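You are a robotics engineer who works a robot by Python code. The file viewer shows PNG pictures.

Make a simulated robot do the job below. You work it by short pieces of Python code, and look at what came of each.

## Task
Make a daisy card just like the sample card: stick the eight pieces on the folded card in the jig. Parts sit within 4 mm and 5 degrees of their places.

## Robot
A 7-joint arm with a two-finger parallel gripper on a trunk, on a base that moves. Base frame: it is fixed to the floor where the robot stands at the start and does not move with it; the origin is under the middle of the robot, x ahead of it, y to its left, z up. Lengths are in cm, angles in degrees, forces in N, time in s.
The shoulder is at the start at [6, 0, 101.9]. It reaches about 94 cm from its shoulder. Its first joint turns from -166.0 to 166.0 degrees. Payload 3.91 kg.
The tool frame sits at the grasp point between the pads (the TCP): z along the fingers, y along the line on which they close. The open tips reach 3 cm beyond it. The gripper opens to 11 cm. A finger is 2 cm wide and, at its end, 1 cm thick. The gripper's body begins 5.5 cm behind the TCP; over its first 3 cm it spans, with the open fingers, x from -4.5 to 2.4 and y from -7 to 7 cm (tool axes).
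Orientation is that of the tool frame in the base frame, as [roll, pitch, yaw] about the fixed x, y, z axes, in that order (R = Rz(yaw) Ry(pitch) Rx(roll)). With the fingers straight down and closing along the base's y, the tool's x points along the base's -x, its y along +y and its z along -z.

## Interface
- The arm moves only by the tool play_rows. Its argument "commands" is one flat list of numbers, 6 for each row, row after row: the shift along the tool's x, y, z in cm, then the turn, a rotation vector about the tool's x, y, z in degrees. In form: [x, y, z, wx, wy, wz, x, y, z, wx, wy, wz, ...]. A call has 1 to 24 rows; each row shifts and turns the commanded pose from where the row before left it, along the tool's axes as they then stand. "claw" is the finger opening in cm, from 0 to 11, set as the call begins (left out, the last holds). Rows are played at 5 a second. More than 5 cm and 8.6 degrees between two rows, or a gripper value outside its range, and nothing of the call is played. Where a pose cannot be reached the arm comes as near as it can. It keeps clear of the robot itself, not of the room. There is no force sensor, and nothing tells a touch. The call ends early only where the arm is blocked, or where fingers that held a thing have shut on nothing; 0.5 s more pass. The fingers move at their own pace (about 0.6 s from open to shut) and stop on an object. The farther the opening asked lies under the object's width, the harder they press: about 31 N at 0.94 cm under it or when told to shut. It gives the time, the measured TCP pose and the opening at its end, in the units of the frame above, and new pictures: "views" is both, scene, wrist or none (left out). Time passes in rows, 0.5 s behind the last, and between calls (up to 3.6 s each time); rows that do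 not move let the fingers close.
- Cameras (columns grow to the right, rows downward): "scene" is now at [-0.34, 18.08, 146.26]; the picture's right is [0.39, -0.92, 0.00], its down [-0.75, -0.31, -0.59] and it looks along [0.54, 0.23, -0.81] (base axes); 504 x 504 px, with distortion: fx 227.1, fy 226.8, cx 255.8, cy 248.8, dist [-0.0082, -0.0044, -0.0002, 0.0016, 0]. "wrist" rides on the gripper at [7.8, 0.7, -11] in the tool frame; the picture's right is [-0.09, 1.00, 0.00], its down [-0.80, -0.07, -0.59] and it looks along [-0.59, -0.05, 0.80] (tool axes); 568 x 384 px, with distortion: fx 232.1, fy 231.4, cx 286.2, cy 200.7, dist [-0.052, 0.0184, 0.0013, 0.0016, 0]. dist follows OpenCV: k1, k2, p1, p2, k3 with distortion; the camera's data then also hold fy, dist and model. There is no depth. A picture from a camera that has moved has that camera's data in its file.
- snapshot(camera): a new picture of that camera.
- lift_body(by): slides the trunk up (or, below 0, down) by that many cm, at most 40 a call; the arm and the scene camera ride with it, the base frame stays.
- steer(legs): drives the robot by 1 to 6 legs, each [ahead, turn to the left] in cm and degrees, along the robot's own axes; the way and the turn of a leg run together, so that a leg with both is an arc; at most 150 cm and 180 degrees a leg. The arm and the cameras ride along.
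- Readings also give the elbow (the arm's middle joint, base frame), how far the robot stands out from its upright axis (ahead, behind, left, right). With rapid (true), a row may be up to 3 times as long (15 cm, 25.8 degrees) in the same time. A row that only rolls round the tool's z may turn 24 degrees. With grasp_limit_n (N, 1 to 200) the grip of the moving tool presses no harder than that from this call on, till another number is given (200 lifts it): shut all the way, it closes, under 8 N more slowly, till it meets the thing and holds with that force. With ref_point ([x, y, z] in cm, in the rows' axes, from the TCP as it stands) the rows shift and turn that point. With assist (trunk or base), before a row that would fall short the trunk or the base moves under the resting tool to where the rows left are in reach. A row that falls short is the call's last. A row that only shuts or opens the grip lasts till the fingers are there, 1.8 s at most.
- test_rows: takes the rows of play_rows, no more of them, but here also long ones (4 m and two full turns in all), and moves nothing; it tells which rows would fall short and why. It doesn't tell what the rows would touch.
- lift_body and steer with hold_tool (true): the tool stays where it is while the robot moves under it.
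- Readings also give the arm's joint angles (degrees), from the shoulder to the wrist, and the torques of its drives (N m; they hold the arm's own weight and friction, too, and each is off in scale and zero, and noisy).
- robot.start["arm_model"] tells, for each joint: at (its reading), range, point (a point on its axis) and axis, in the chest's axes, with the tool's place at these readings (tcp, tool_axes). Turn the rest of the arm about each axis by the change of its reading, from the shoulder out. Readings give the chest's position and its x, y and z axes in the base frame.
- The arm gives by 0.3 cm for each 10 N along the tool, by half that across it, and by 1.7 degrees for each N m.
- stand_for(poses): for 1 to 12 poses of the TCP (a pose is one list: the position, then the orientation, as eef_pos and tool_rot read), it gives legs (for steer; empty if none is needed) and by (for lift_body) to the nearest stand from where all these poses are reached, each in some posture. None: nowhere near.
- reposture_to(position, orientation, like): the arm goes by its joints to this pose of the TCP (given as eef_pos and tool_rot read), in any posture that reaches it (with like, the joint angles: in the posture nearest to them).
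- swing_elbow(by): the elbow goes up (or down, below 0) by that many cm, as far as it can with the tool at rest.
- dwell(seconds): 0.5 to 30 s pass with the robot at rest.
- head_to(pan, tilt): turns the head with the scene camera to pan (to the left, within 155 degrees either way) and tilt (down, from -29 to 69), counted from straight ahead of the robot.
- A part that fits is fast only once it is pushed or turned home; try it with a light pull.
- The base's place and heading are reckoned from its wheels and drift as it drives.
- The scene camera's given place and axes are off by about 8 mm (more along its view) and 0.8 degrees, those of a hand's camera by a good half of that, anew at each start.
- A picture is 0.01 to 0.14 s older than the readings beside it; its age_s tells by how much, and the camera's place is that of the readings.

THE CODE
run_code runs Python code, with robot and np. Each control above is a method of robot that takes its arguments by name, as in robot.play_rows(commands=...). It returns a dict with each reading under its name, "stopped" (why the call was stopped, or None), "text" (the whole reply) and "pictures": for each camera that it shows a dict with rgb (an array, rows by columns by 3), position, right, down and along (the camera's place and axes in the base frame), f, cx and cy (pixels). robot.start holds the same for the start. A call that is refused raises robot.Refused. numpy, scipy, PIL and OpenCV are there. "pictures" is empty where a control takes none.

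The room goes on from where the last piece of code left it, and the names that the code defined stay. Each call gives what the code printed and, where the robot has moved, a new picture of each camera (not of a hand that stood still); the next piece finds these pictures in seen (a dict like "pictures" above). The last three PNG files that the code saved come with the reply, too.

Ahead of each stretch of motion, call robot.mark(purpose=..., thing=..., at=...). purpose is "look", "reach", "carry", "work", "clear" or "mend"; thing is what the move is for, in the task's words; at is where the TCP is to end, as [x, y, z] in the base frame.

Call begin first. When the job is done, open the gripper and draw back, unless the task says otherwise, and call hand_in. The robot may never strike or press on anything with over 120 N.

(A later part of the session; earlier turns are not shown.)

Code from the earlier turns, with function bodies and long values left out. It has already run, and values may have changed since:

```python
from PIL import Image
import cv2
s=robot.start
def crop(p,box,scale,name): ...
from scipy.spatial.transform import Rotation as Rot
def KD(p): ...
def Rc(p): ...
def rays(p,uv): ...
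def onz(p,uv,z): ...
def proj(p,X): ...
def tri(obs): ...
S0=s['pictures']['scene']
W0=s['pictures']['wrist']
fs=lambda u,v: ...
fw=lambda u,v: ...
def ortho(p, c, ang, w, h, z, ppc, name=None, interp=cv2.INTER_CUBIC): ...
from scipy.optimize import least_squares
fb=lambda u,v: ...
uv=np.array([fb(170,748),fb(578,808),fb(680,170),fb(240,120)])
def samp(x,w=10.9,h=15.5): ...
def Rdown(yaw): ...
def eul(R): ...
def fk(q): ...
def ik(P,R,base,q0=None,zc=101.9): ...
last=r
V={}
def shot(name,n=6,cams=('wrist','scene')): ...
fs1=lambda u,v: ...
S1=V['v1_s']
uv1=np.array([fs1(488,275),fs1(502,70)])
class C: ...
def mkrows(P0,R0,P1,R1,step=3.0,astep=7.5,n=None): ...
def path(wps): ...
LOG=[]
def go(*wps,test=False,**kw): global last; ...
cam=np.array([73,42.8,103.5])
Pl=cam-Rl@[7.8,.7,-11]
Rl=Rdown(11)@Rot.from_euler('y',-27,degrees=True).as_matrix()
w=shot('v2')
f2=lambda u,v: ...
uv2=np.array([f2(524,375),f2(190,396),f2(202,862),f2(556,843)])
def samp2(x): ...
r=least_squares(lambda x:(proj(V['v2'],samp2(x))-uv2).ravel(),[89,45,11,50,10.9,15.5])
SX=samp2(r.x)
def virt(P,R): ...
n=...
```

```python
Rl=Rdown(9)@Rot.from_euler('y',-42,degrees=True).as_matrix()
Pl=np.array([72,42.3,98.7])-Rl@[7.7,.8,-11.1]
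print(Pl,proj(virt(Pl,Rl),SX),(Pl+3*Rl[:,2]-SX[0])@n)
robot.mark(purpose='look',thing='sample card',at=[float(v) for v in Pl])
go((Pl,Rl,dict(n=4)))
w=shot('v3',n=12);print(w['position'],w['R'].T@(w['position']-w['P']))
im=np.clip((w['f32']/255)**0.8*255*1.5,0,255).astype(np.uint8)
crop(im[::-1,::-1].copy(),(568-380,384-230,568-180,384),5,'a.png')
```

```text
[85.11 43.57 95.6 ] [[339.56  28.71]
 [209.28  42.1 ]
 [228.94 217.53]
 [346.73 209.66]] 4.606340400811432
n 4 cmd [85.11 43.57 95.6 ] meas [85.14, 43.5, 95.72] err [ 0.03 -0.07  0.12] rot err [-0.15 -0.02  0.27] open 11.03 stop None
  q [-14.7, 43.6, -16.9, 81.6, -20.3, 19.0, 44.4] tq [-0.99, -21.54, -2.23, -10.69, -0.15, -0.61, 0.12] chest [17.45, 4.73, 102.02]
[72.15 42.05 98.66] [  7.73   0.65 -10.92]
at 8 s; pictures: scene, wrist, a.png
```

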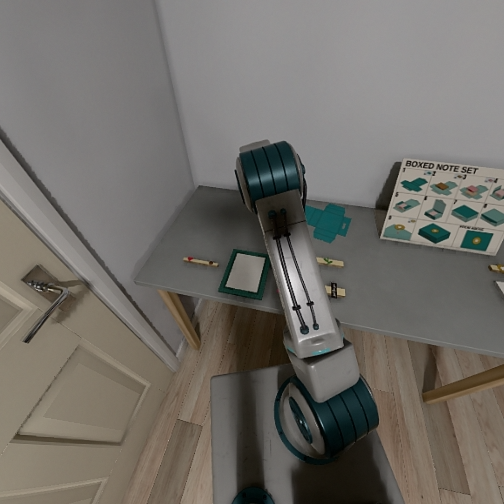

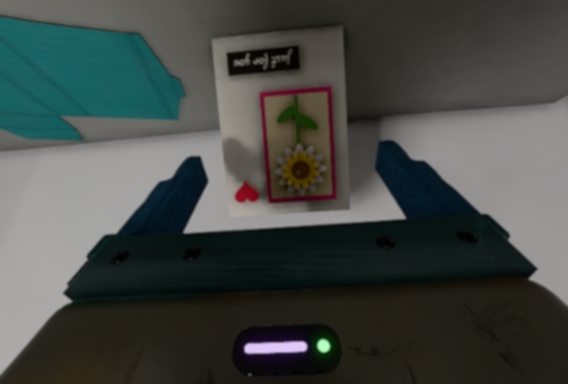

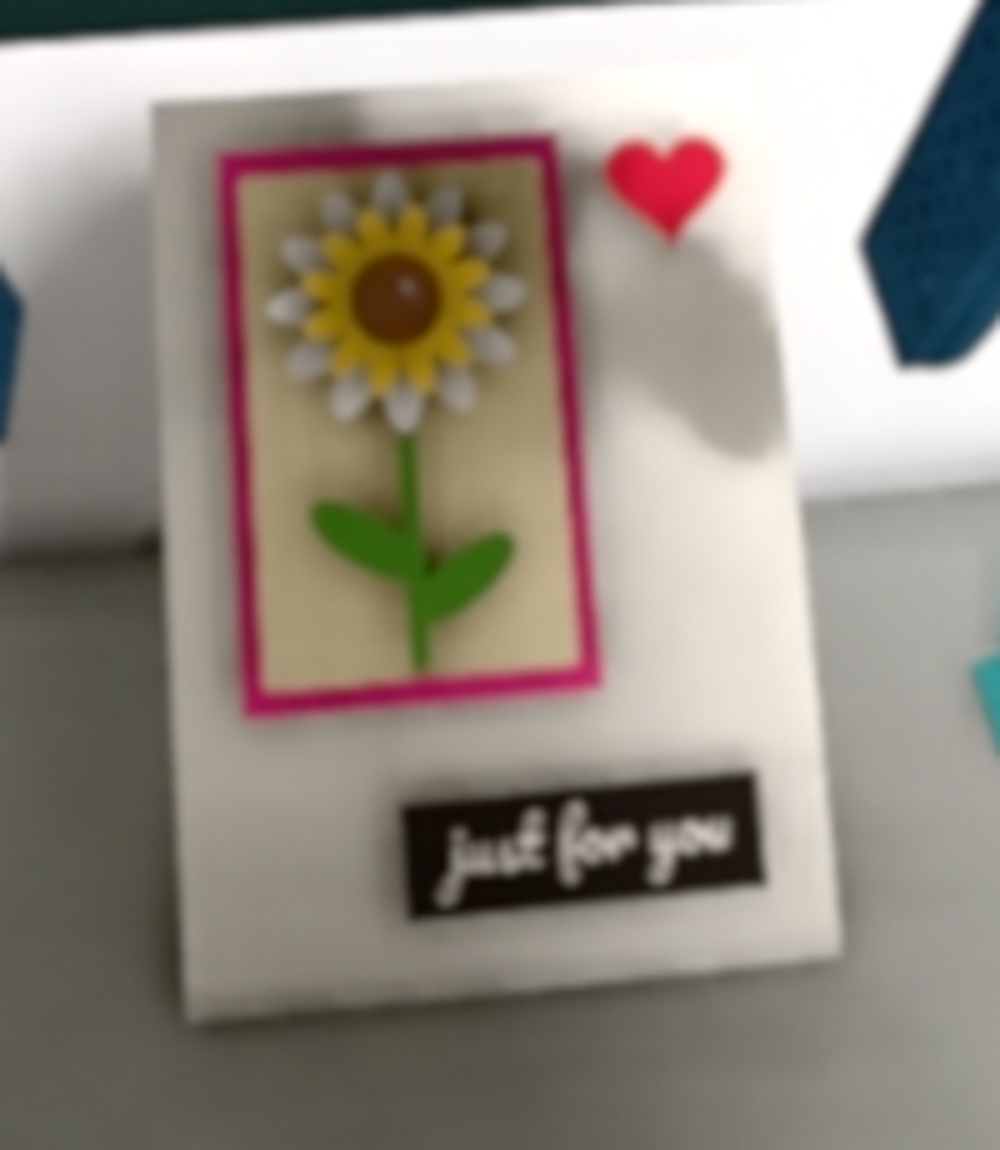

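```python
from scipy.ndimage import map_coordinates,gaussian_filter1d
def samp_img(p,uv):
    uv=np.asarray(uv);sh=uv.shape[:-1];u=uv.reshape(-1,2)
    if 'spl' not in p:
        from scipy.ndimage import spline_filter
        p['spl']=[spline_filter(p['f32'][...,c].astype(float),3) for c in range(3)]
    return np.stack([map_coordinates(p['spl'][c],[u[:,1],u[:,0]],order=3,prefilter=False,mode='nearest') for c in range(3)],-1).reshape(*sh,3)
def edge_pts(p,A,B,n=20,rng=3,t0=.1,t1=.9,minG=3,wv=None,sign=0):
    t=np.linspace(t0,t1,n)[:,None];X=np.array(A)*(1-t)+np.array(B)*t
    u=proj(p,X);d=proj(p,X+(np.array(B)-A)*1e-3)-u;d/=np.linalg.norm(d,axis=1,keepdims=True);nn=np.c_[-d[:,1],d[:,0]]
    ss=np.arange(-rng-1.5,rng+1.51,.1)
    pr=np.mean([samp_img(p,u[:,None]+ss[None,:,None]*nn[:,None]+k*d[:,None]) for k in (-1,0,1)],axis=0)
    g=gaussian_filter1d(pr,5,axis=1,order=1)*10
    g=np.linalg.norm(g,axis=2) if wv is None else (np.abs(g@wv) if sign==0 else sign*(g@wv))
    g[:,np.abs(ss)>rng]=0;i=g.argmax(1);ok=(g.max(1)>minG)&(np.abs(ss[i])<rng-.15)&(u[:,0]>3)&(u[:,1]>3)&(u[:,0]<p['rgb'].shape[1]-4)&(u[:,1]<p['rgb'].shape[0]-4)
    return (u+ss[i][:,None]*nn)[ok]
def line_res(p,uvs,A,B):
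    if len(uvs)==0: return np.zeros(0)
    d=rays(p,uvs);nn=np.cross(np.array(A)-p['position'],np.array(B)-p['position']);nn/=np.linalg.norm(nn)
    return d@nn*232
def rect(cx,cy,w,h,a,z):
    c,s_=np.cos(np.radians(a)),np.sin(np.radians(a))
    L=np.array([[-w,-h],[w,-h],[w,h],[-w,h]])/2
    return np.c_[L@np.array([[c,s_],[-s_,c]])+[cx,cy],np.full(4,z)]
def campose(p,x):
    q=dict(p);M=Rot.from_rotvec(x[3:6]).as_matrix()
    q.update(position=np.array(x[:3]),right=M[:,0],down=M[:,1],along=M[:,2]);return q
f3=lambda u,v:(380-u/5-.5,230-v/5-.5)
man={'v3':{'card':[(187,1023),(843,957),(752,62),(152,103)],'pink':[(245,718),(602,686),(555,136),(218,156)],'tan':[(263,696),(581,667),(540,156),(238,174)],'ban':[(409,919),(766,884),(755,771),(403,805)]},
     'v2':{'card':[(524,375),(190,396),(202,862),(556,843)],'pink':[(496,512),(307,522),(321,821),(517,810)],'tan':[(485,524),(319,533),(330,808),(505,799)],'ban':[(411,417),(226,428),(227,481),(413,469)]}}
man={'v3':{k:np.array([f3(*a) for a in v]) for k,v in man['v3'].items()},'v2':{k:np.array([f2(*a) for a in v]) for k,v in man['v2'].items()}}
Rs=np.array([(SX[1]-SX[0])/np.linalg.norm(SX[1]-SX[0]),(SX[3]-SX[0])/np.linalg.norm(SX[3]-SX[0]),n]).T;Os=SX.mean(0)
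def to_s(p): return np.r_[Rs.T@(p['position']-Os),Rot.from_matrix(Rs.T@Rc(p)).as_rotvec()]
def model(x):
    return {'v2':campose(V['v2'],x[:6]),'v3':campose(V['v3'],x[6:12])},{'card':rect(0,0,10.8,x[12],0,0),'pink':rect(*x[13:19]),'tan':rect(*x[19:25]),'ban':rect(*x[25:31])}
x0=np.r_[to_s(V['v2']),to_s(V['v3']),15.2,-1.4,1.9,6,9.5,0,.2,-1.4,1.9,5.4,8.8,0,.4,1.2,-5.4,5.8,1.8,0,.2]
def prior(x):
    c,_=model(x)
    dR=Rot.from_matrix((Rc(c['v2']).T@Rc(c['v3'])).T@(Rc(V['v2']).T@Rc(V['v3']))).as_rotvec(degrees=True)
    return dR*.5
def res(x):
    c,m=model(x);return np.concatenate([(proj(c[v],m[k])-man[v][k]).ravel() for v in c for k in m]+[prior(x)])
x=least_squares(res,x0).x;print(x[12:])
for v in('v2','v3'): samp_img(V[v],np.zeros((1,2)))
for it in range(2):
    c,m=model(x);E={(v,k,i):edge_pts(c[v],m[k][i],m[k][(i+1)%4],rng=1.5,minG=1.5) for v in c for k in m for i in range(4)}
    def res2(x):
        c,m=model(x);return np.concatenate([line_res(c[v],e,m[k][i],m[k][(i+1)%4]) for (v,k,i),e in E.items()]+[prior(x)])
    r=least_squares(res2,x,loss='soft_l1',f_scale=.2);x=r.x;print(x[12],x[13:].reshape(3,6),np.std(r.fun))
SC,m=model(x);print(x[:3],x[6:9],np.linalg.norm(x[:3]-x[6:9]),np.linalg.norm(V['v2']['position']-V['v3']['position']))
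def grid(im,w,h,ppc,step=1):
    im=im.copy()
    for g in np.arange(-int(w/2),int(w/2)+1,step):
        for k in np.arange(-int(h/2),int(h/2)+1,step):
            cv2.drawMarker(im,(int((g+w/2)*ppc),int((h/2-k)*ppc)),(0,255,255),cv2.MARKER_CROSS,5 if (g or k) else 15,1)
    return im
br=lambda im,g=1.5:np.clip((im/255.)**.8*255*g,0,255).astype(np.uint8)
a=[grid(br(ortho(SC[v],[0,0],90,12,16,.3,60),g),12,16,60) for v,g in(('v2',1.7),('v3',1.2))]
Image.fromarray(np.hstack(a)).save('a.png')
```

```text
[15.21 -1.26  1.81  5.96  9.45  0.14  0.06 -1.25  1.81  5.3   8.74  0.04  0.09  1.25 -5.4   5.92  1.8  -0.05  0.07]
15.156202623379322 [[-1.21  1.84  5.87  9.32 -0.18  0.35]
 [-1.21  1.82  5.25  8.54 -0.1   0.42]
 [ 1.24 -5.36  5.87  1.79  0.04  0.14]] 0.15515548539786853
15.156194705654551 [[-1.21  1.84  5.87  9.3  -0.17  0.38]
 [-1.2   1.82  5.24  8.53 -0.08  0.45]
 [ 1.23 -5.35  5.87  1.79  0.06  0.17]] 0.12633222332221794
[-0.73  9.03 27.92] [-0.6   3.22 20.33] 9.560674575503215 9.690185756733461
at 8 s; pictures: a.png
```

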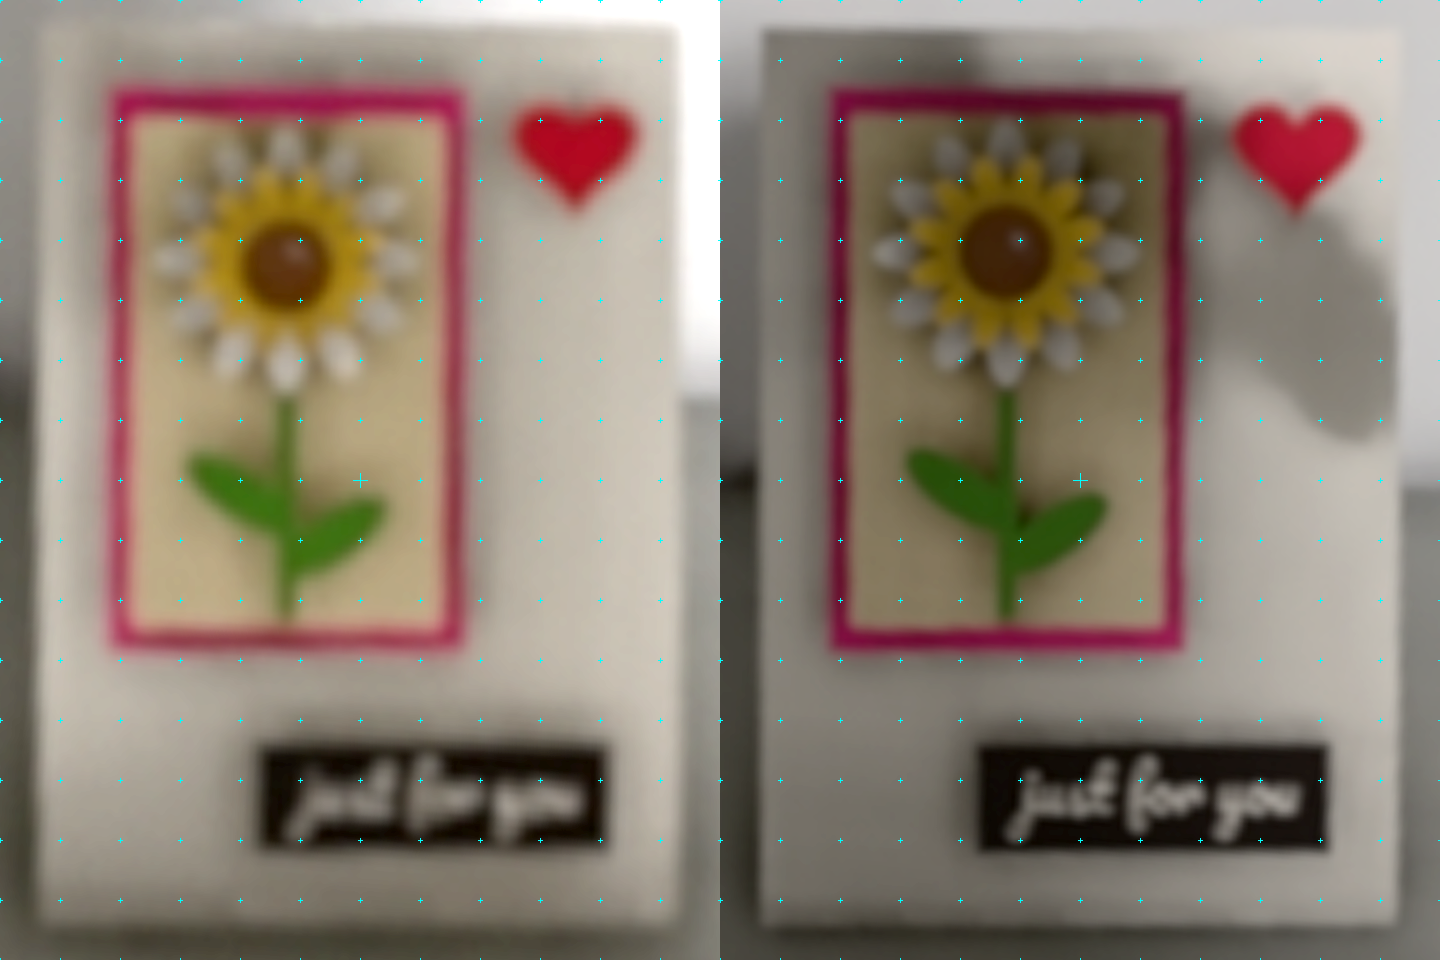

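```python
robot.mark(purpose='reach',thing='pink mat piece',at=[54.9,22.3,85.3])
go(([54.9,22.3,94],Rdown(99.5)))
w=shot('v4');print(w['position'],w['R'].T@(w['position']-w['P']))
crop(w,(100,0,480,240),3.5,'a.png')
```

```text
n 14 cmd [54.9 22.3 94. ] meas [55.14, 22.06, 94.02] err [ 0.24 -0.24  0.02] rot err [0.2  0.03 0.2 ] open 11.03 stop None
  q [47.0, 12.8, 44.6, 130.2, -13.4, 41.3, -62.4] tq [-1.13, -9.47, 0.69, -8.53, -0.04, 0.25, 0.15] chest [17.47, 4.72, 102.04]
[ 55.64  14.35 105.18] [  7.65   0.81 -11.19]
at 11 s; pictures: scene, wrist, a.png
```

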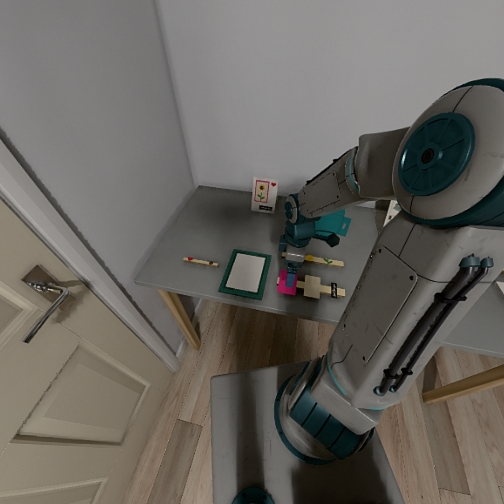

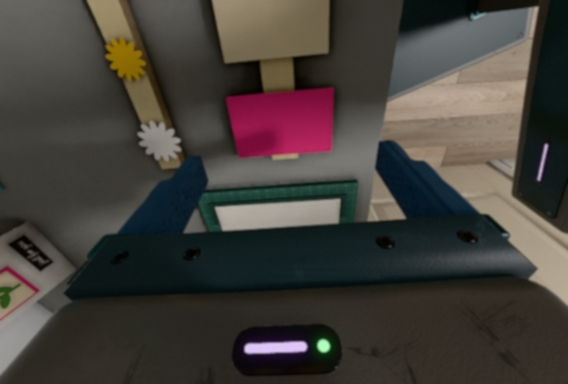

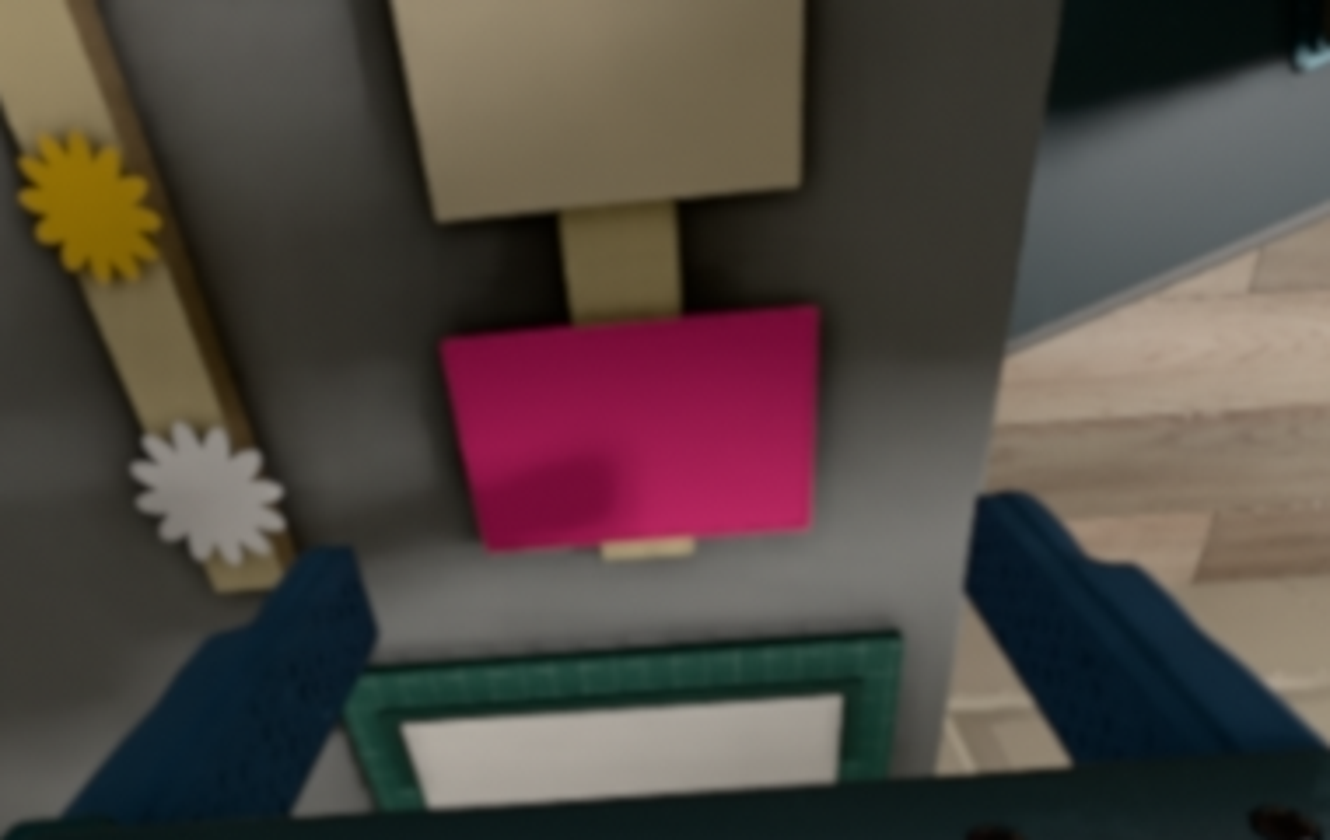

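```python
W0['P']=np.array(s['eef_pos']);W0['R']=Rot.from_euler('xyz',s['tool_rot'],degrees=True).as_matrix()
Ms=[]
for p in [W0]+[V[k] for k in ('v1','v2','v3','v4')]:
    M=p['R'].T@Rc(p);Ms.append(M);print(Rot.from_matrix(M).as_rotvec(degrees=True),p['R'].T@(p['position']-p['P']))
M0=Rot.from_matrix(Ms).mean().as_matrix();T0=np.array([7.76,.74,-11.04])
Rb=Rot.from_euler('z',30.27,degrees=True).as_matrix()
for k in ('v1','v2','v3','v4'):
    p,R=fk(V[k]['q']);print(Rb@p+[17.46,4.73,102.01]-V[k]['P'],Rot.from_matrix(Rb@R@V[k]['R'].T).as_rotvec(degrees=True))
tc=campose(V['v4'],np.r_[T0,Rot.from_matrix(M0).as_rotvec()])
print(proj(tc,[[1,5.5,3],[-1,5.5,3],[1,-5.5,3],[-1,-5.5,3],[1,6.5,3],[1,-6.5,3]]))
a=[np.array(Image.fromarray(br(V[v]['f32'],1.8)).crop(b).resize((720,600),Image.BICUBIC)) for v in ('v3','v4') for b in ((150,135,222,195),(360,125,432,185))]
Image.fromarray(np.vstack([np.hstack(a[:2]),np.hstack(a[2:])])).save('a.png')
```

```text
[-27.56 -30.14  91.45] [  7.77   0.83 -11.01]
[-27.62 -30.17  91.51] [  7.69   0.83 -11.1 ]
[-27.61 -30.25  91.54] [  7.71   0.81 -11.08]
[-27.63 -30.12  91.42] [  7.73   0.65 -10.92]
[-27.49 -30.2   91.45] [  7.65   0.81 -11.19]
[0.08 0.12 0.1 ] [-0.02 -0.01  0.17]
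[ 0.07  0.13 -0.  ] [-0.03  0.01  0.04]
[ 0.25 -0.01  0.02] [ 0.04 -0.03 -0.1 ]
[-0.04  0.16  0.14] [-0.02 -0.04 -0.02]
[[368.07 150.88]
 [364.77 177.11]
 [203.61 164.13]
 [211.62 188.52]
 [383.46 149.76]
 [189.52 165.37]]
at 11 s; pictures: a.png
```

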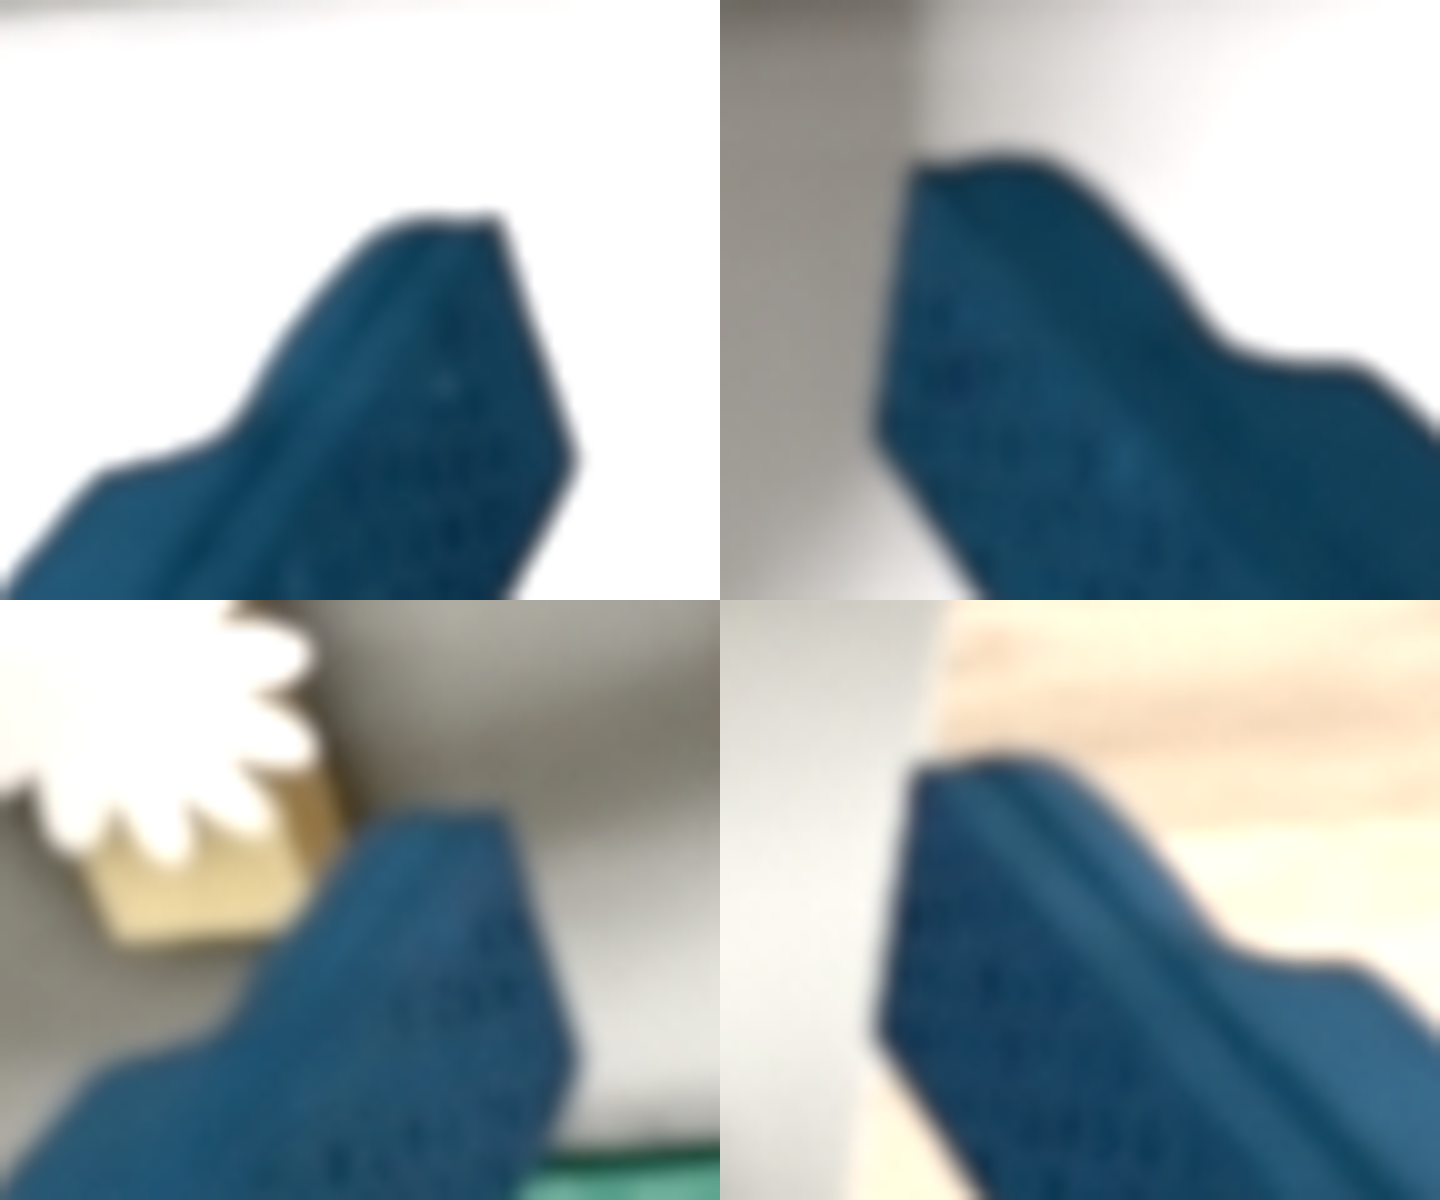

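```python
def toolpose(p):
    R=Rc(p)@M0.T;return p['position']-R@T0,R
def corr(p,he,dv=None):
    P,R=toolpose(p)
    if dv is not None: P=P+dv[:3];R=Rot.from_rotvec(dv[3:],degrees=True).as_matrix()@R
    M=R@Rot.from_rotvec(he[3:6],degrees=True).as_matrix()@M0
    q=dict(p);q.update(position=P+R@(T0+he[:3]),right=M[:,0],down=M[:,1],along=M[:,2],TP=P,TR=R)
    if len(he)>6: q.update(f=p['f']*(1+he[6]/100),fy=p['fy']*(1+he[6]/100),cx=p['cx']+he[7],cy=p['cy']+he[8])
    return q
def toolcam(p,he):
    M=Rot.from_rotvec(he[3:6],degrees=True).as_matrix()@M0
    q=corr(p,he);q.update(position=T0+he[:3],right=M[:,0],down=M[:,1],along=M[:,2]);return q
f1=lambda u,v:(150+u/4-.5,30+v/4-.5)
f4=lambda u,v:(100+u/3.5-.5,v/3.5-.5)
# corner order: BL,BR,TR,TL (as seen from the robot)
pts=[('v1','pink',[f1(636,148),f1(486,97),f1(431,344),f1(561,381)]),('v1','tan',[f1(415,92),f1(276,49),f1(251,281),f1(375,316)]),('v1','card',[f1(1038,240),f1(800,157),f1(664,498),f1(869,557)]),
('v4','pink',[f4(810,527),f4(818,306),f4(440,340),f4(487,551)]),('v4','tan',[f4(800,187),None,None,f4(437,223)]),('v4','card',[None,f4(843,694),f4(402,723),None])]
OB={'pink':np.array([54.9,22.3,5.95,9.4,-80.5,82.5]),'tan':np.array([56.4,14.2,5.3,8.6,-80.5,82.5]),'card':np.array([53.9,37,10.9,15.3,-80.5,82.])}
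FT=np.array([(360+19.1-.5,125+16.3-.5),(360+15.2-.5,125+43.8-.5),(150+50.2-.5,135+21.0-.5),(150+58.3-.5,135+46.3-.5)])
def ftip(o,zt=3): return np.array([[1,o/2,zt],[-1,o/2,zt],[1,-o/2,zt],[-1,-o/2,zt]])
names=list(OB)
def rs(x):
    he=x[:6];o={k:rect(*x[6+6*i:12+6*i]) for i,k in enumerate(names)};out=[]
    for v,k,U in pts:
        c=corr(V[v],he)
        for i,u in enumerate(U):
            if u is not None: out+=list(proj(c,o[k][i])[0]-u)
    return np.r_[np.array(out)/.3,he[:3]/.7,he[3:]/.5]
r=least_squares(rs,np.r_[np.zeros(6),np.concatenate([OB[k] for k in names])]);print(r.x.reshape(-1,6),r.fun)
HE=r.x[:6];OB={k:r.x[6+6*i:12+6*i] for i,k in enumerate(names)}
print(proj(toolcam(V['v4'],HE),ftip(11.03))-FT)
r2=least_squares(lambda x:np.r_[rs(x),(proj(toolcam(V['v4'],x[:6]),ftip(11.03))-FT).ravel()/.3],r.x);print(r2.x.reshape(-1,6),r2.fun)
```

```text
[[ -1.12  -0.33   0.    -0.24   0.19   0.02]
 [ 55.59  22.56   5.84   9.36 -80.92  83.69]
 [ 56.89  14.64   5.12   8.4  -80.69  83.58]
 [ 54.69  37.1   10.61  15.01 -80.79  83.3 ]] [-1.06 -1.04 -0.79  0.99  0.26 -0.52  2.22 -0.43 -0.46 -0.61 -0.35 -0.31  0.28  0.8  -0.43 -0.52  0.43  1.28 -0.49  0.52  1.28  1.58 -0.54 -1.8
  0.36  0.16  0.08  0.83  0.42 -0.76 -1.54 -0.14 -0.43  0.61  0.16 -0.12  1.31 -0.33 -0.21 -0.49 -1.59 -0.48  0.   -0.48  0.38  0.03]
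[[-3.91 -5.99]
 [-3.84 -5.04]
 [ 2.85 -5.96]
 [ 3.1  -4.81]]
[[ -1.05  -0.36   0.75  -0.2    0.09  -0.13]
 [ 55.62  22.54   5.84   9.36 -80.76  82.96]
 [ 56.93  14.62   5.12   8.4  -80.54  82.85]
 [ 54.68  37.07  10.61  15.   -80.62  82.6 ]] [-1.04 -1.03 -0.83  1.    0.27 -0.57  2.25 -0.49 -0.48 -0.6  -0.38 -0.31  0.34  0.73 -0.39 -0.6   0.51  1.26 -0.49  0.57  1.27  1.58 -0.6  -1.89
  0.34  0.17  0.1   0.85  0.33 -0.73 -1.52 -0.18 -0.42  0.62  0.08 -0.11  1.31 -0.33 -0.24 -0.5  -1.5  -0.51  1.07 -0.41  0.18 -0.27  0.28 -2.6
 -1.37  2.83 -0.61 -2.79  1.85  3.03]
at 11 s; pictures: none, as the robot has not moved
```

```python
def now():
    p=robot.snapshot(camera='wrist')['pictures']['wrist'];return toolpose(p)
def sync():
    C.P,C.R=now()
def yawof(R): return np.degrees(np.arctan2(-R[0,1],R[1,1]))
def rep():
    P,R=now();print('  true',P,'err',P-C.P,'rot',Rot.from_matrix(R@C.R.T).as_rotvec(degrees=True))
rep();sync()
go(([55.62,22.54,88.3],Rdown(99.2)));rep()
w=shot('v5')
crop(w,(100,0,480,240),3.5,'a.png')
```

```text
true [55.07 22.16 94.16] err [ 0.17 -0.14  0.16] rot [ 0.17 -0.05  0.21]
n 2 cmd [55.62 22.54 88.3 ] meas [55.51, 22.52, 88.01] err [-0.11 -0.02 -0.29] rot err [-0.41  0.03  0.1 ] open 11.03 stop None
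  q [38.5, 21.9, 37.1, 131.8, -24.9, 33.2, -51.0] tq [-0.98, -12.37, 1.24, -6.3, -0.01, 0.08, 0.13] chest [17.45, 4.73, 102.04]
  true [55.64 22.58 88.03] err [ 0.02  0.04 -0.27] rot [-0.39 -0.09 -0.02]
at 12 s; pictures: scene, wrist, a.png
```

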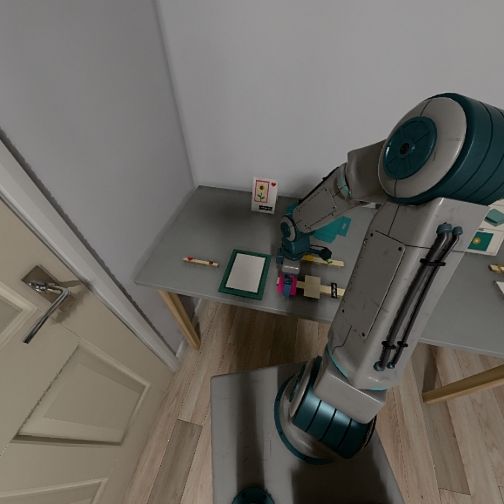

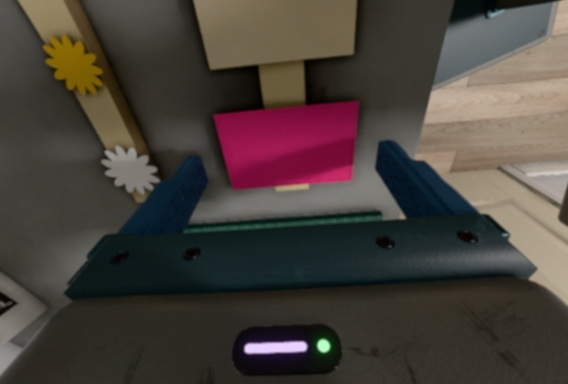

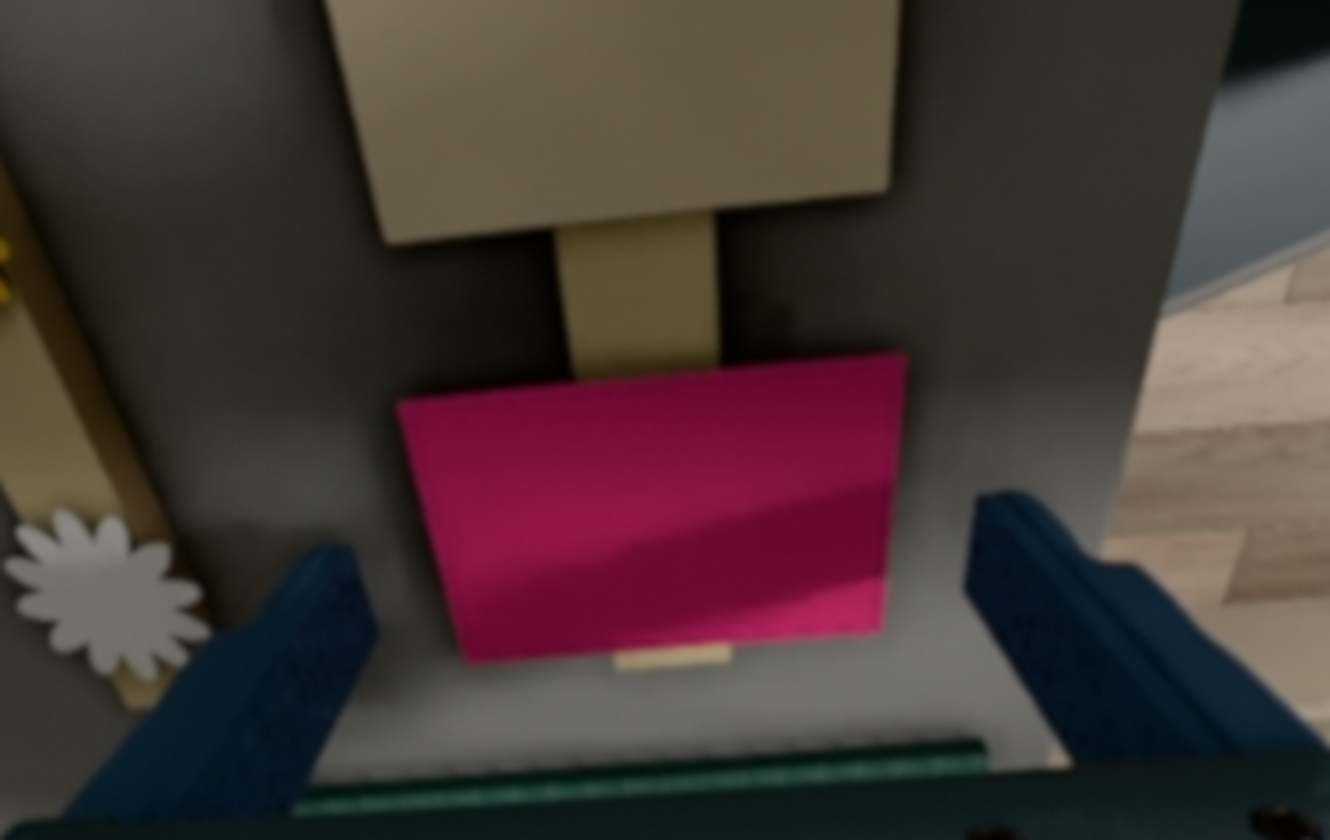

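```python
rep();w=shot('v5')
def finger_mask(p,o=None,grow=2):
    # pixels hidden by the gripper
    o=p['open'] if o is None else o
    tc=toolcam(p,HE);m=np.zeros((384,568),np.uint8)
    for sg in (1,-1):
        for (z0,z1,t) in ((3,0,1.05),(0.8,-5.5,1.8)):
            X=np.array([[x,sg*(o/2+y),z] for x in(-1,1) for y in (0,t) for z in (z0,z1)])
            cv2.fillConvexPoly(m,cv2.convexHull(np.round(proj(tc,X)).astype(np.int32)),1)
    cv2.fillPoly(m,[np.array([[0,330],[60,290],[100,232],[490,209],[545,270],[568,280],[568,384],[0,384]])],1)
    return cv2.dilate(m,np.ones((2*grow+1,2*grow+1),np.uint8))
def vis(p,e,extra=None):
    if 'mask' not in p: p['mask']=finger_mask(p,grow=3)
    if len(e)==0: return e
    i=np.round(e).astype(int);return e[p['mask'][i[:,1],i[:,0]]==0]
for k in V:
    if k[-2:]!='_s': samp_img(V[k],np.zeros((1,2)));vis(V[k],[])
OB['ban']=np.r_[onz(corr(V['v1'],HE),f1(144,133),82.9)[0,:2],1.77,5.8,-80.7,82.9]
jg=onz(corr(V['v1'],HE),[f1(1103,208),f1(770,87),f1(614,524),f1(884,591)],82.4);print(jg)
SEE={'v1':{'pink':[0,1,2,3],'tan':[0,1,2,3],'card':[0,1,2,3]},'v4':{'pink':[0,1,2,3],'tan':[0,2,3],'card':[0,1,2]},'v5':{'pink':[0,1,2,3],'tan':[0,2,3]}}
DV={}
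FE={}
def fin_lines(o,fp):
    # fp: half width, y offset, tip z
    L=[]
    for sg in (1,-1):
        y=sg*(o/2+fp[1]);L+=[([fp[0],y,fp[2]],[-fp[0],y,fp[2]]),([-fp[0],y,fp[2]],[-fp[0],y,-.8])]
    return L
FP=np.array([.93,0,3.])
def BA(fviews=('v3','v4','v5'),its=2,sd=(.02,.04),verbose=True):
    global HE,FP
    names=sorted({k for v in SEE for k in SEE[v]});vs=list(SEE)
    def un(x):
        return x[:6],np.r_[x[6:8],3],{k:x[8+6*i:14+6*i] for i,k in enumerate(names)},{v:x[8+6*len(names)+6*i:14+6*len(names)+6*i] for i,v in enumerate(vs)}
    x=np.r_[HE[:6],FP[:2],np.concatenate([OB[k] for k in names]),np.concatenate([DV.get(v,np.zeros(6)) for v in vs])]
    for it in range(its):
        he,fp,o,dv=un(x);E={};F={}
        for v in vs:
            c=corr(V[v],he,dv[v])
            for k,ed in SEE[v].items():
                m=rect(*o[k])
                for i in ed: E[v,k,i]=vis(V[v],edge_pts(c,m[i],m[(i+1)%4],n=24,rng=2.5 if it==0 else 1.5,t0=.06,t1=.94))
        for v in fviews:
            tc=toolcam(V[v],he)
            for i,(A,B) in enumerate(fin_lines(V[v]['open'],fp)): F[v,i]=edge_pts(tc,A,B,n=8,rng=2,t0=.15,t1=.85)
        def f(x):
            he,fp,o,dv=un(x);c={v:corr(V[v],he,dv[v]) for v in vs};m={k:rect(*o[k]) for k in names};tc=toolcam(V['v1'],he)
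            a=[line_res(c[v],e,m[k][i],m[k][(i+1)%4])/.5 for (v,k,i),e in E.items()]
            b=[line_res(tc,e,*fin_lines(V[v]['open'],fp)[i])/.5 for (v,i),e in F.items()]
            return np.concatenate(a+b+[he[:3]/1.5,he[3:]/.5,[fp[1]/.02]]+[np.r_[d[:3]/sd[0],d[3:]/sd[1]] for d in dv.values()])
        r=least_squares(f,x,loss='soft_l1');x=r.x
    HE,FP,o,dv=un(x);OB.update(o);DV.update(dv)
    if verbose:
        sg=np.sqrt(np.diag(np.linalg.pinv(r.jac.T@r.jac)))
        print('HE',HE,sg[:6],'FP',FP,'rms',np.std(r.fun)*.5)
        for i,k in enumerate(names): print(k,OB[k],sg[8+6*i:14+6*i])
        for v in vs: print(v,DV[v])
BA()
```

```text
true [55.64 22.58 88.03] err [ 0.02  0.04 -0.27] rot [-0.39 -0.09 -0.02]
[[44.24 43.11 82.4 ]
 [46.59 28.54 82.4 ]
 [65.47 31.7  82.4 ]
 [62.92 46.09 82.4 ]]
HE [-0.81 -0.34  0.52 -0.05 -0.35 -0.14] [0.12 0.11 1.54 0.14 0.16 0.48] FP [ 0.78 -0.    3.  ] rms 0.19795587321578714
card [ 54.78  37.01  10.7   14.98 -80.56  83.07] [0.1  0.09 0.04 0.04 0.49 1.55]
pink [ 55.69  22.51   5.91   9.41 -80.69  83.24] [0.04 0.07 0.02 0.03 0.48 1.54]
tan [ 57.01  14.56   5.1    8.42 -80.5   83.15] [0.1  0.08 0.03 0.04 0.49 1.54]
v1 [-0.   -0.    0.   -0.    0.   -0.03]
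v4 [ 0.02  0.01 -0.01  0.01 -0.01  0.01]
v5 [-0.02 -0.01  0.01 -0.    0.01  0.01]
at 12 s; pictures: none, as the robot has not moved
```

```python
HE=r2.x[:6].copy();FP=np.array([.93,0,3.]);DV.clear()
for i,k in enumerate(['pink','tan','card']): OB[k]=r2.x[6+6*i:12+6*i].copy()
BA(its=3)
def draw(v,box,sc,name,polys=(),g=1.2,fing=True):
    p=V[v];c=corr(p,HE,DV.get(v));im=np.array(Image.fromarray(br(p['f32'],g)).crop(box).resize((int((box[2]-box[0])*sc),int((box[3]-box[1])*sc)),Image.BICUBIC))
    def pl(c,X,closed,col):
        X=np.array(X,float);Y=np.vstack([X,X[:1]]) if closed else X
        Z=np.vstack([np.linspace(Y[i],Y[i+1],8) for i in range(len(Y)-1)])
        u=((proj(c,Z)+.5-box[:2])*sc-.5)*16;cv2.polylines(im,[np.round(u).astype(np.int32)],False,col,1,cv2.LINE_AA,4)
    for X in polys: pl(c,X,True,(0,255,0))
    if fing:
        for L in fin_lines(p['open'],FP): pl(toolcam(p,HE),L,False,(255,255,0))
    Image.fromarray(im).save(name)
draw('v5',(170,40,410,220),5.5,'a.png',[rect(*OB[k]) for k in ('pink','tan')])
```

```text
HE [-0.84 -0.29  0.8  -0.05 -0.3   0.1 ] [0.11 0.05 0.05 0.13 0.14 0.15] FP [ 0.8 -0.   3. ] rms 0.19929661346447827
card [ 54.82  37.02  10.7   14.98 -80.8   82.77] [0.05 0.09 0.04 0.04 0.19 0.09]
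pink [ 55.67  22.51   5.91   9.4  -80.93  82.95] [0.03 0.07 0.02 0.03 0.16 0.08]
tan [ 56.95  14.57   5.1    8.42 -80.74  82.87] [0.03 0.07 0.03 0.04 0.19 0.1 ]
v1 [-0.   -0.    0.   -0.    0.   -0.03]
v4 [ 0.02  0.02 -0.01  0.01 -0.01  0.01]
v5 [-0.02 -0.01  0.01 -0.    0.01  0.01]
at 12 s; pictures: a.png
```

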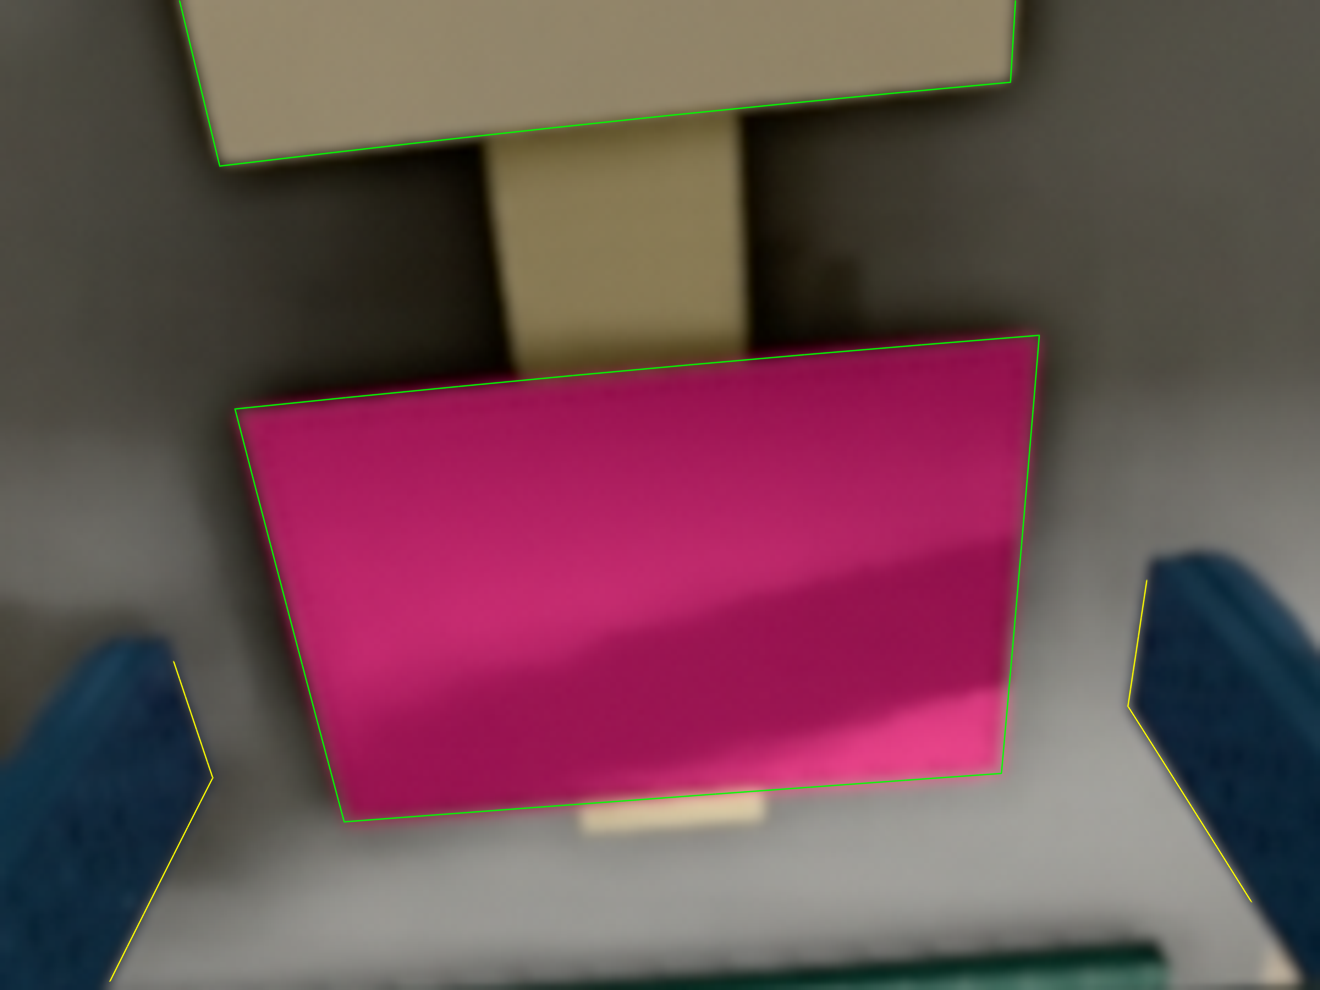

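```python
def fin_lines(o,fp):
    L=[]
    for sg in (1,-1):
        y=sg*(o/2+fp[1]);L+=[([fp[0],y,fp[2]],[-fp[0],y,fp[2]]),([-fp[0],y,fp[2]],[-fp[0],y,-.8]),([fp[0],y+sg*.08,fp[2]],[fp[0],y+sg*.3,fp[2]])]
    return L
HE=r2.x[:6].copy();FP=np.array([.93,0,3.]);DV.clear()
for i,k in enumerate(['pink','tan','card']): OB[k]=r2.x[6+6*i:12+6*i].copy()
BA(its=3)
sync();o=OB['pink'];Rg=Rdown(o[4]+180)
G=np.array([o[0],o[1],85.68])
robot.mark(purpose='reach',thing='pink mat piece',at=[float(v) for v in G])
go((G+[0,0,.4],Rg,dict(n=2)),(G,Rg));rep()
w=shot('v6');SEE['v6']={'pink':[0,1,2,3],'tan':[0,2,3]};BA()
draw('v6',(170,40,410,220),5.5,'a.png',[rect(*OB[k]) for k in ('pink','tan')])
```

```text
HE [-1.01 -0.38  0.76 -0.26 -0.12 -0.19] [0.04 0.03 0.05 0.09 0.09 0.07] FP [0.94 0.01 3.  ] rms 0.19825217548677063
card [ 54.74  37.15  10.73  14.99 -80.62  82.75] [0.04 0.07 0.04 0.04 0.16 0.09]
pink [ 55.65  22.62   5.89   9.39 -80.69  83.  ] [0.03 0.04 0.02 0.03 0.11 0.08]
tan [ 56.97  14.69   5.09   8.41 -80.45  82.94] [0.03 0.04 0.03 0.04 0.14 0.09]
v1 [-0.   -0.    0.   -0.    0.01 -0.02]
v4 [ 0.04  0.02 -0.01  0.01 -0.02  0.01]
v5 [-0.02 -0.02  0.01 -0.    0.01  0.01]
n 3 cmd [55.65 22.62 85.68] meas [55.43, 22.61, 85.75] err [-0.22 -0.01  0.07] rot err [ 0.07  0.21 -0.11] open 11.03 stop None
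  q [35.7, 25.0, 34.1, 132.5, -28.3, 29.6, -48.0] tq [-1.11, -12.73, 1.06, -5.54, -0.02, 0.08, 0.13] chest [17.47, 4.74, 102.04]
  true [55.63 22.71 85.67] err [-0.03  0.09 -0.01] rot [ 0.05  0.25 -0.17]
HE [-0.99 -0.39  0.76 -0.27 -0.19 -0.19] [0.04 0.03 0.05 0.08 0.08 0.07] FP [0.94 0.01 3.  ] rms 0.20691736438626054
card [ 54.76  37.17  10.73  14.99 -80.62  82.76] [0.03 0.06 0.04 0.04 0.16 0.09]
pink [ 55.68  22.64   5.89   9.4  -80.68  82.99] [0.02 0.03 0.02 0.03 0.09 0.07]
tan [ 57.    14.7    5.09   8.42 -80.47  82.91] [0.02 0.03 0.03 0.03 0.12 0.08]
v1 [-0.01 -0.    0.   -0.    0.02 -0.02]
v4 [ 0.06  0.03 -0.02  0.02 -0.02  0.  ]
v5 [ 0.   -0.01  0.01  0.   -0.    0.01]
v6 [-0.03 -0.01  0.    0.    0.01  0.01]
at 13 s; pictures: scene, wrist, a.png
```

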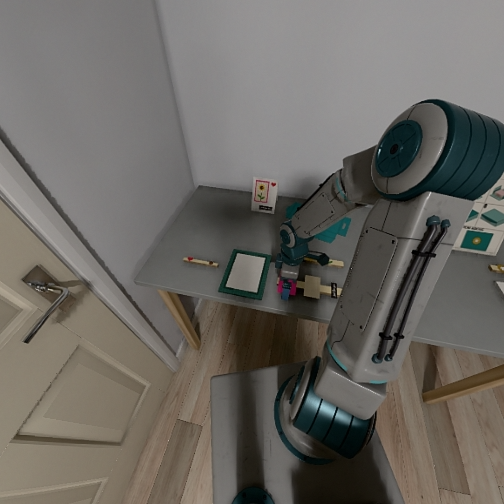

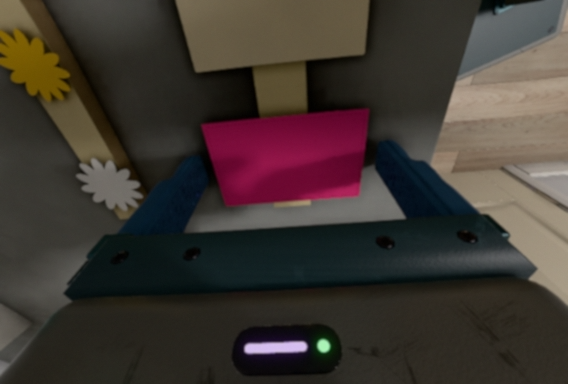

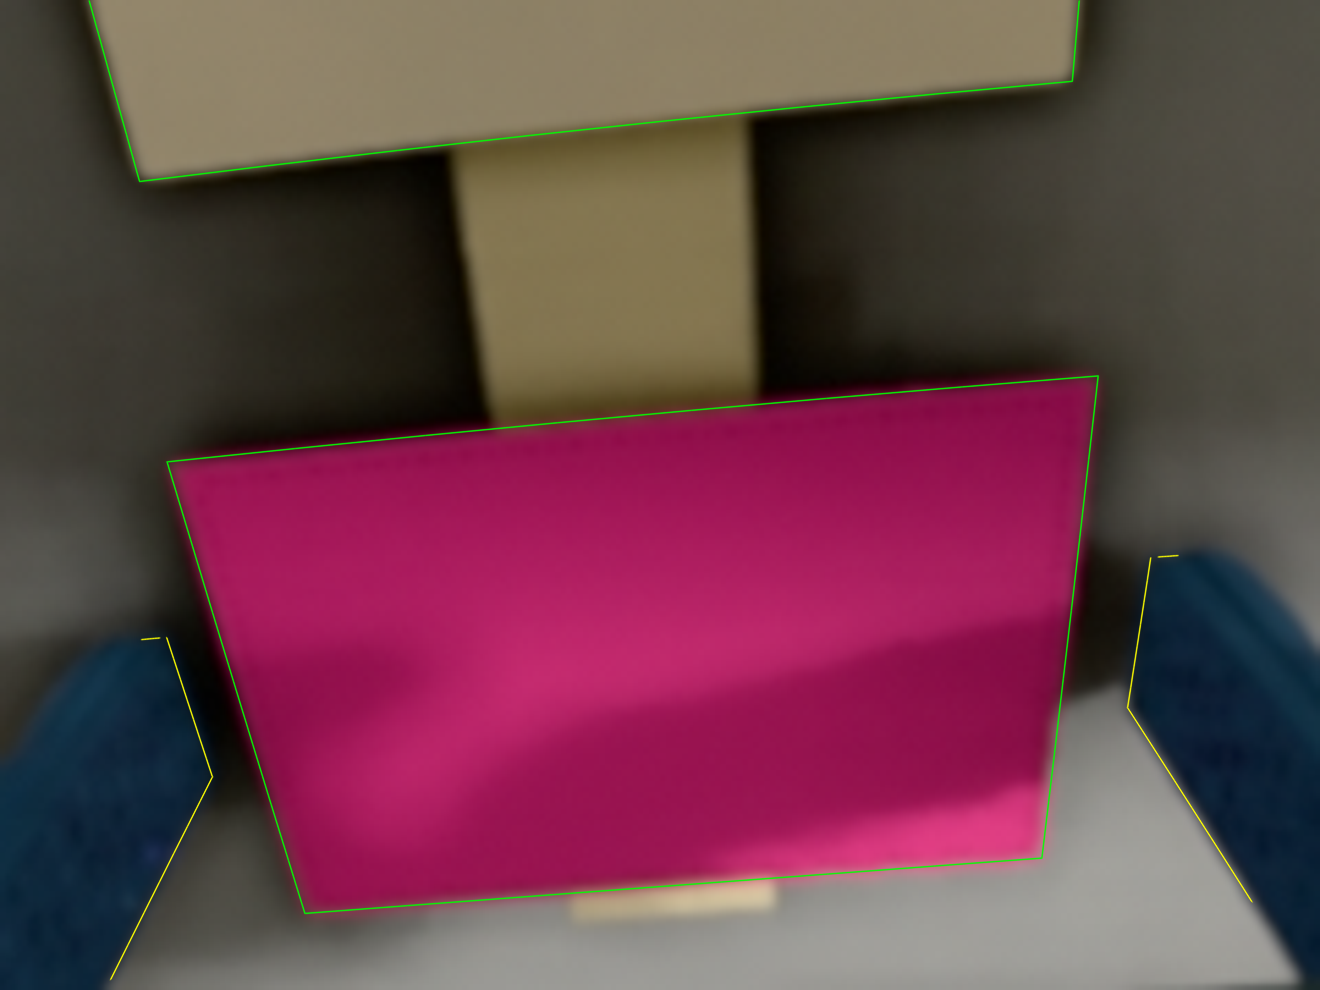

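```python
go((C.P,None),claw=8.3,grasp_limit_n=7);rep()
w=shot('v7')
draw('v7',(170,40,410,220),5.5,'a.png',[rect(*OB[k]) for k in ('pink','tan')])
```

```text
n 1 cmd [55.65 22.62 85.68] meas [55.44, 22.65, 85.76] err [-0.21  0.03  0.08] rot err [ 0.07  0.21 -0.11] open 9.12 stop None
  q [35.7, 25.0, 34.1, 132.4, -28.3, 29.7, -48.0] tq [-0.68, -13.0, 1.25, -6.17, 0.03, 0.15, 0.11] chest [17.46, 4.73, 102.04]
  true [55.63 22.74 85.68] err [-0.02  0.13 -0.  ] rot [ 0.02  0.27 -0.15]
at 14 s; pictures: scene, wrist, a.png
```

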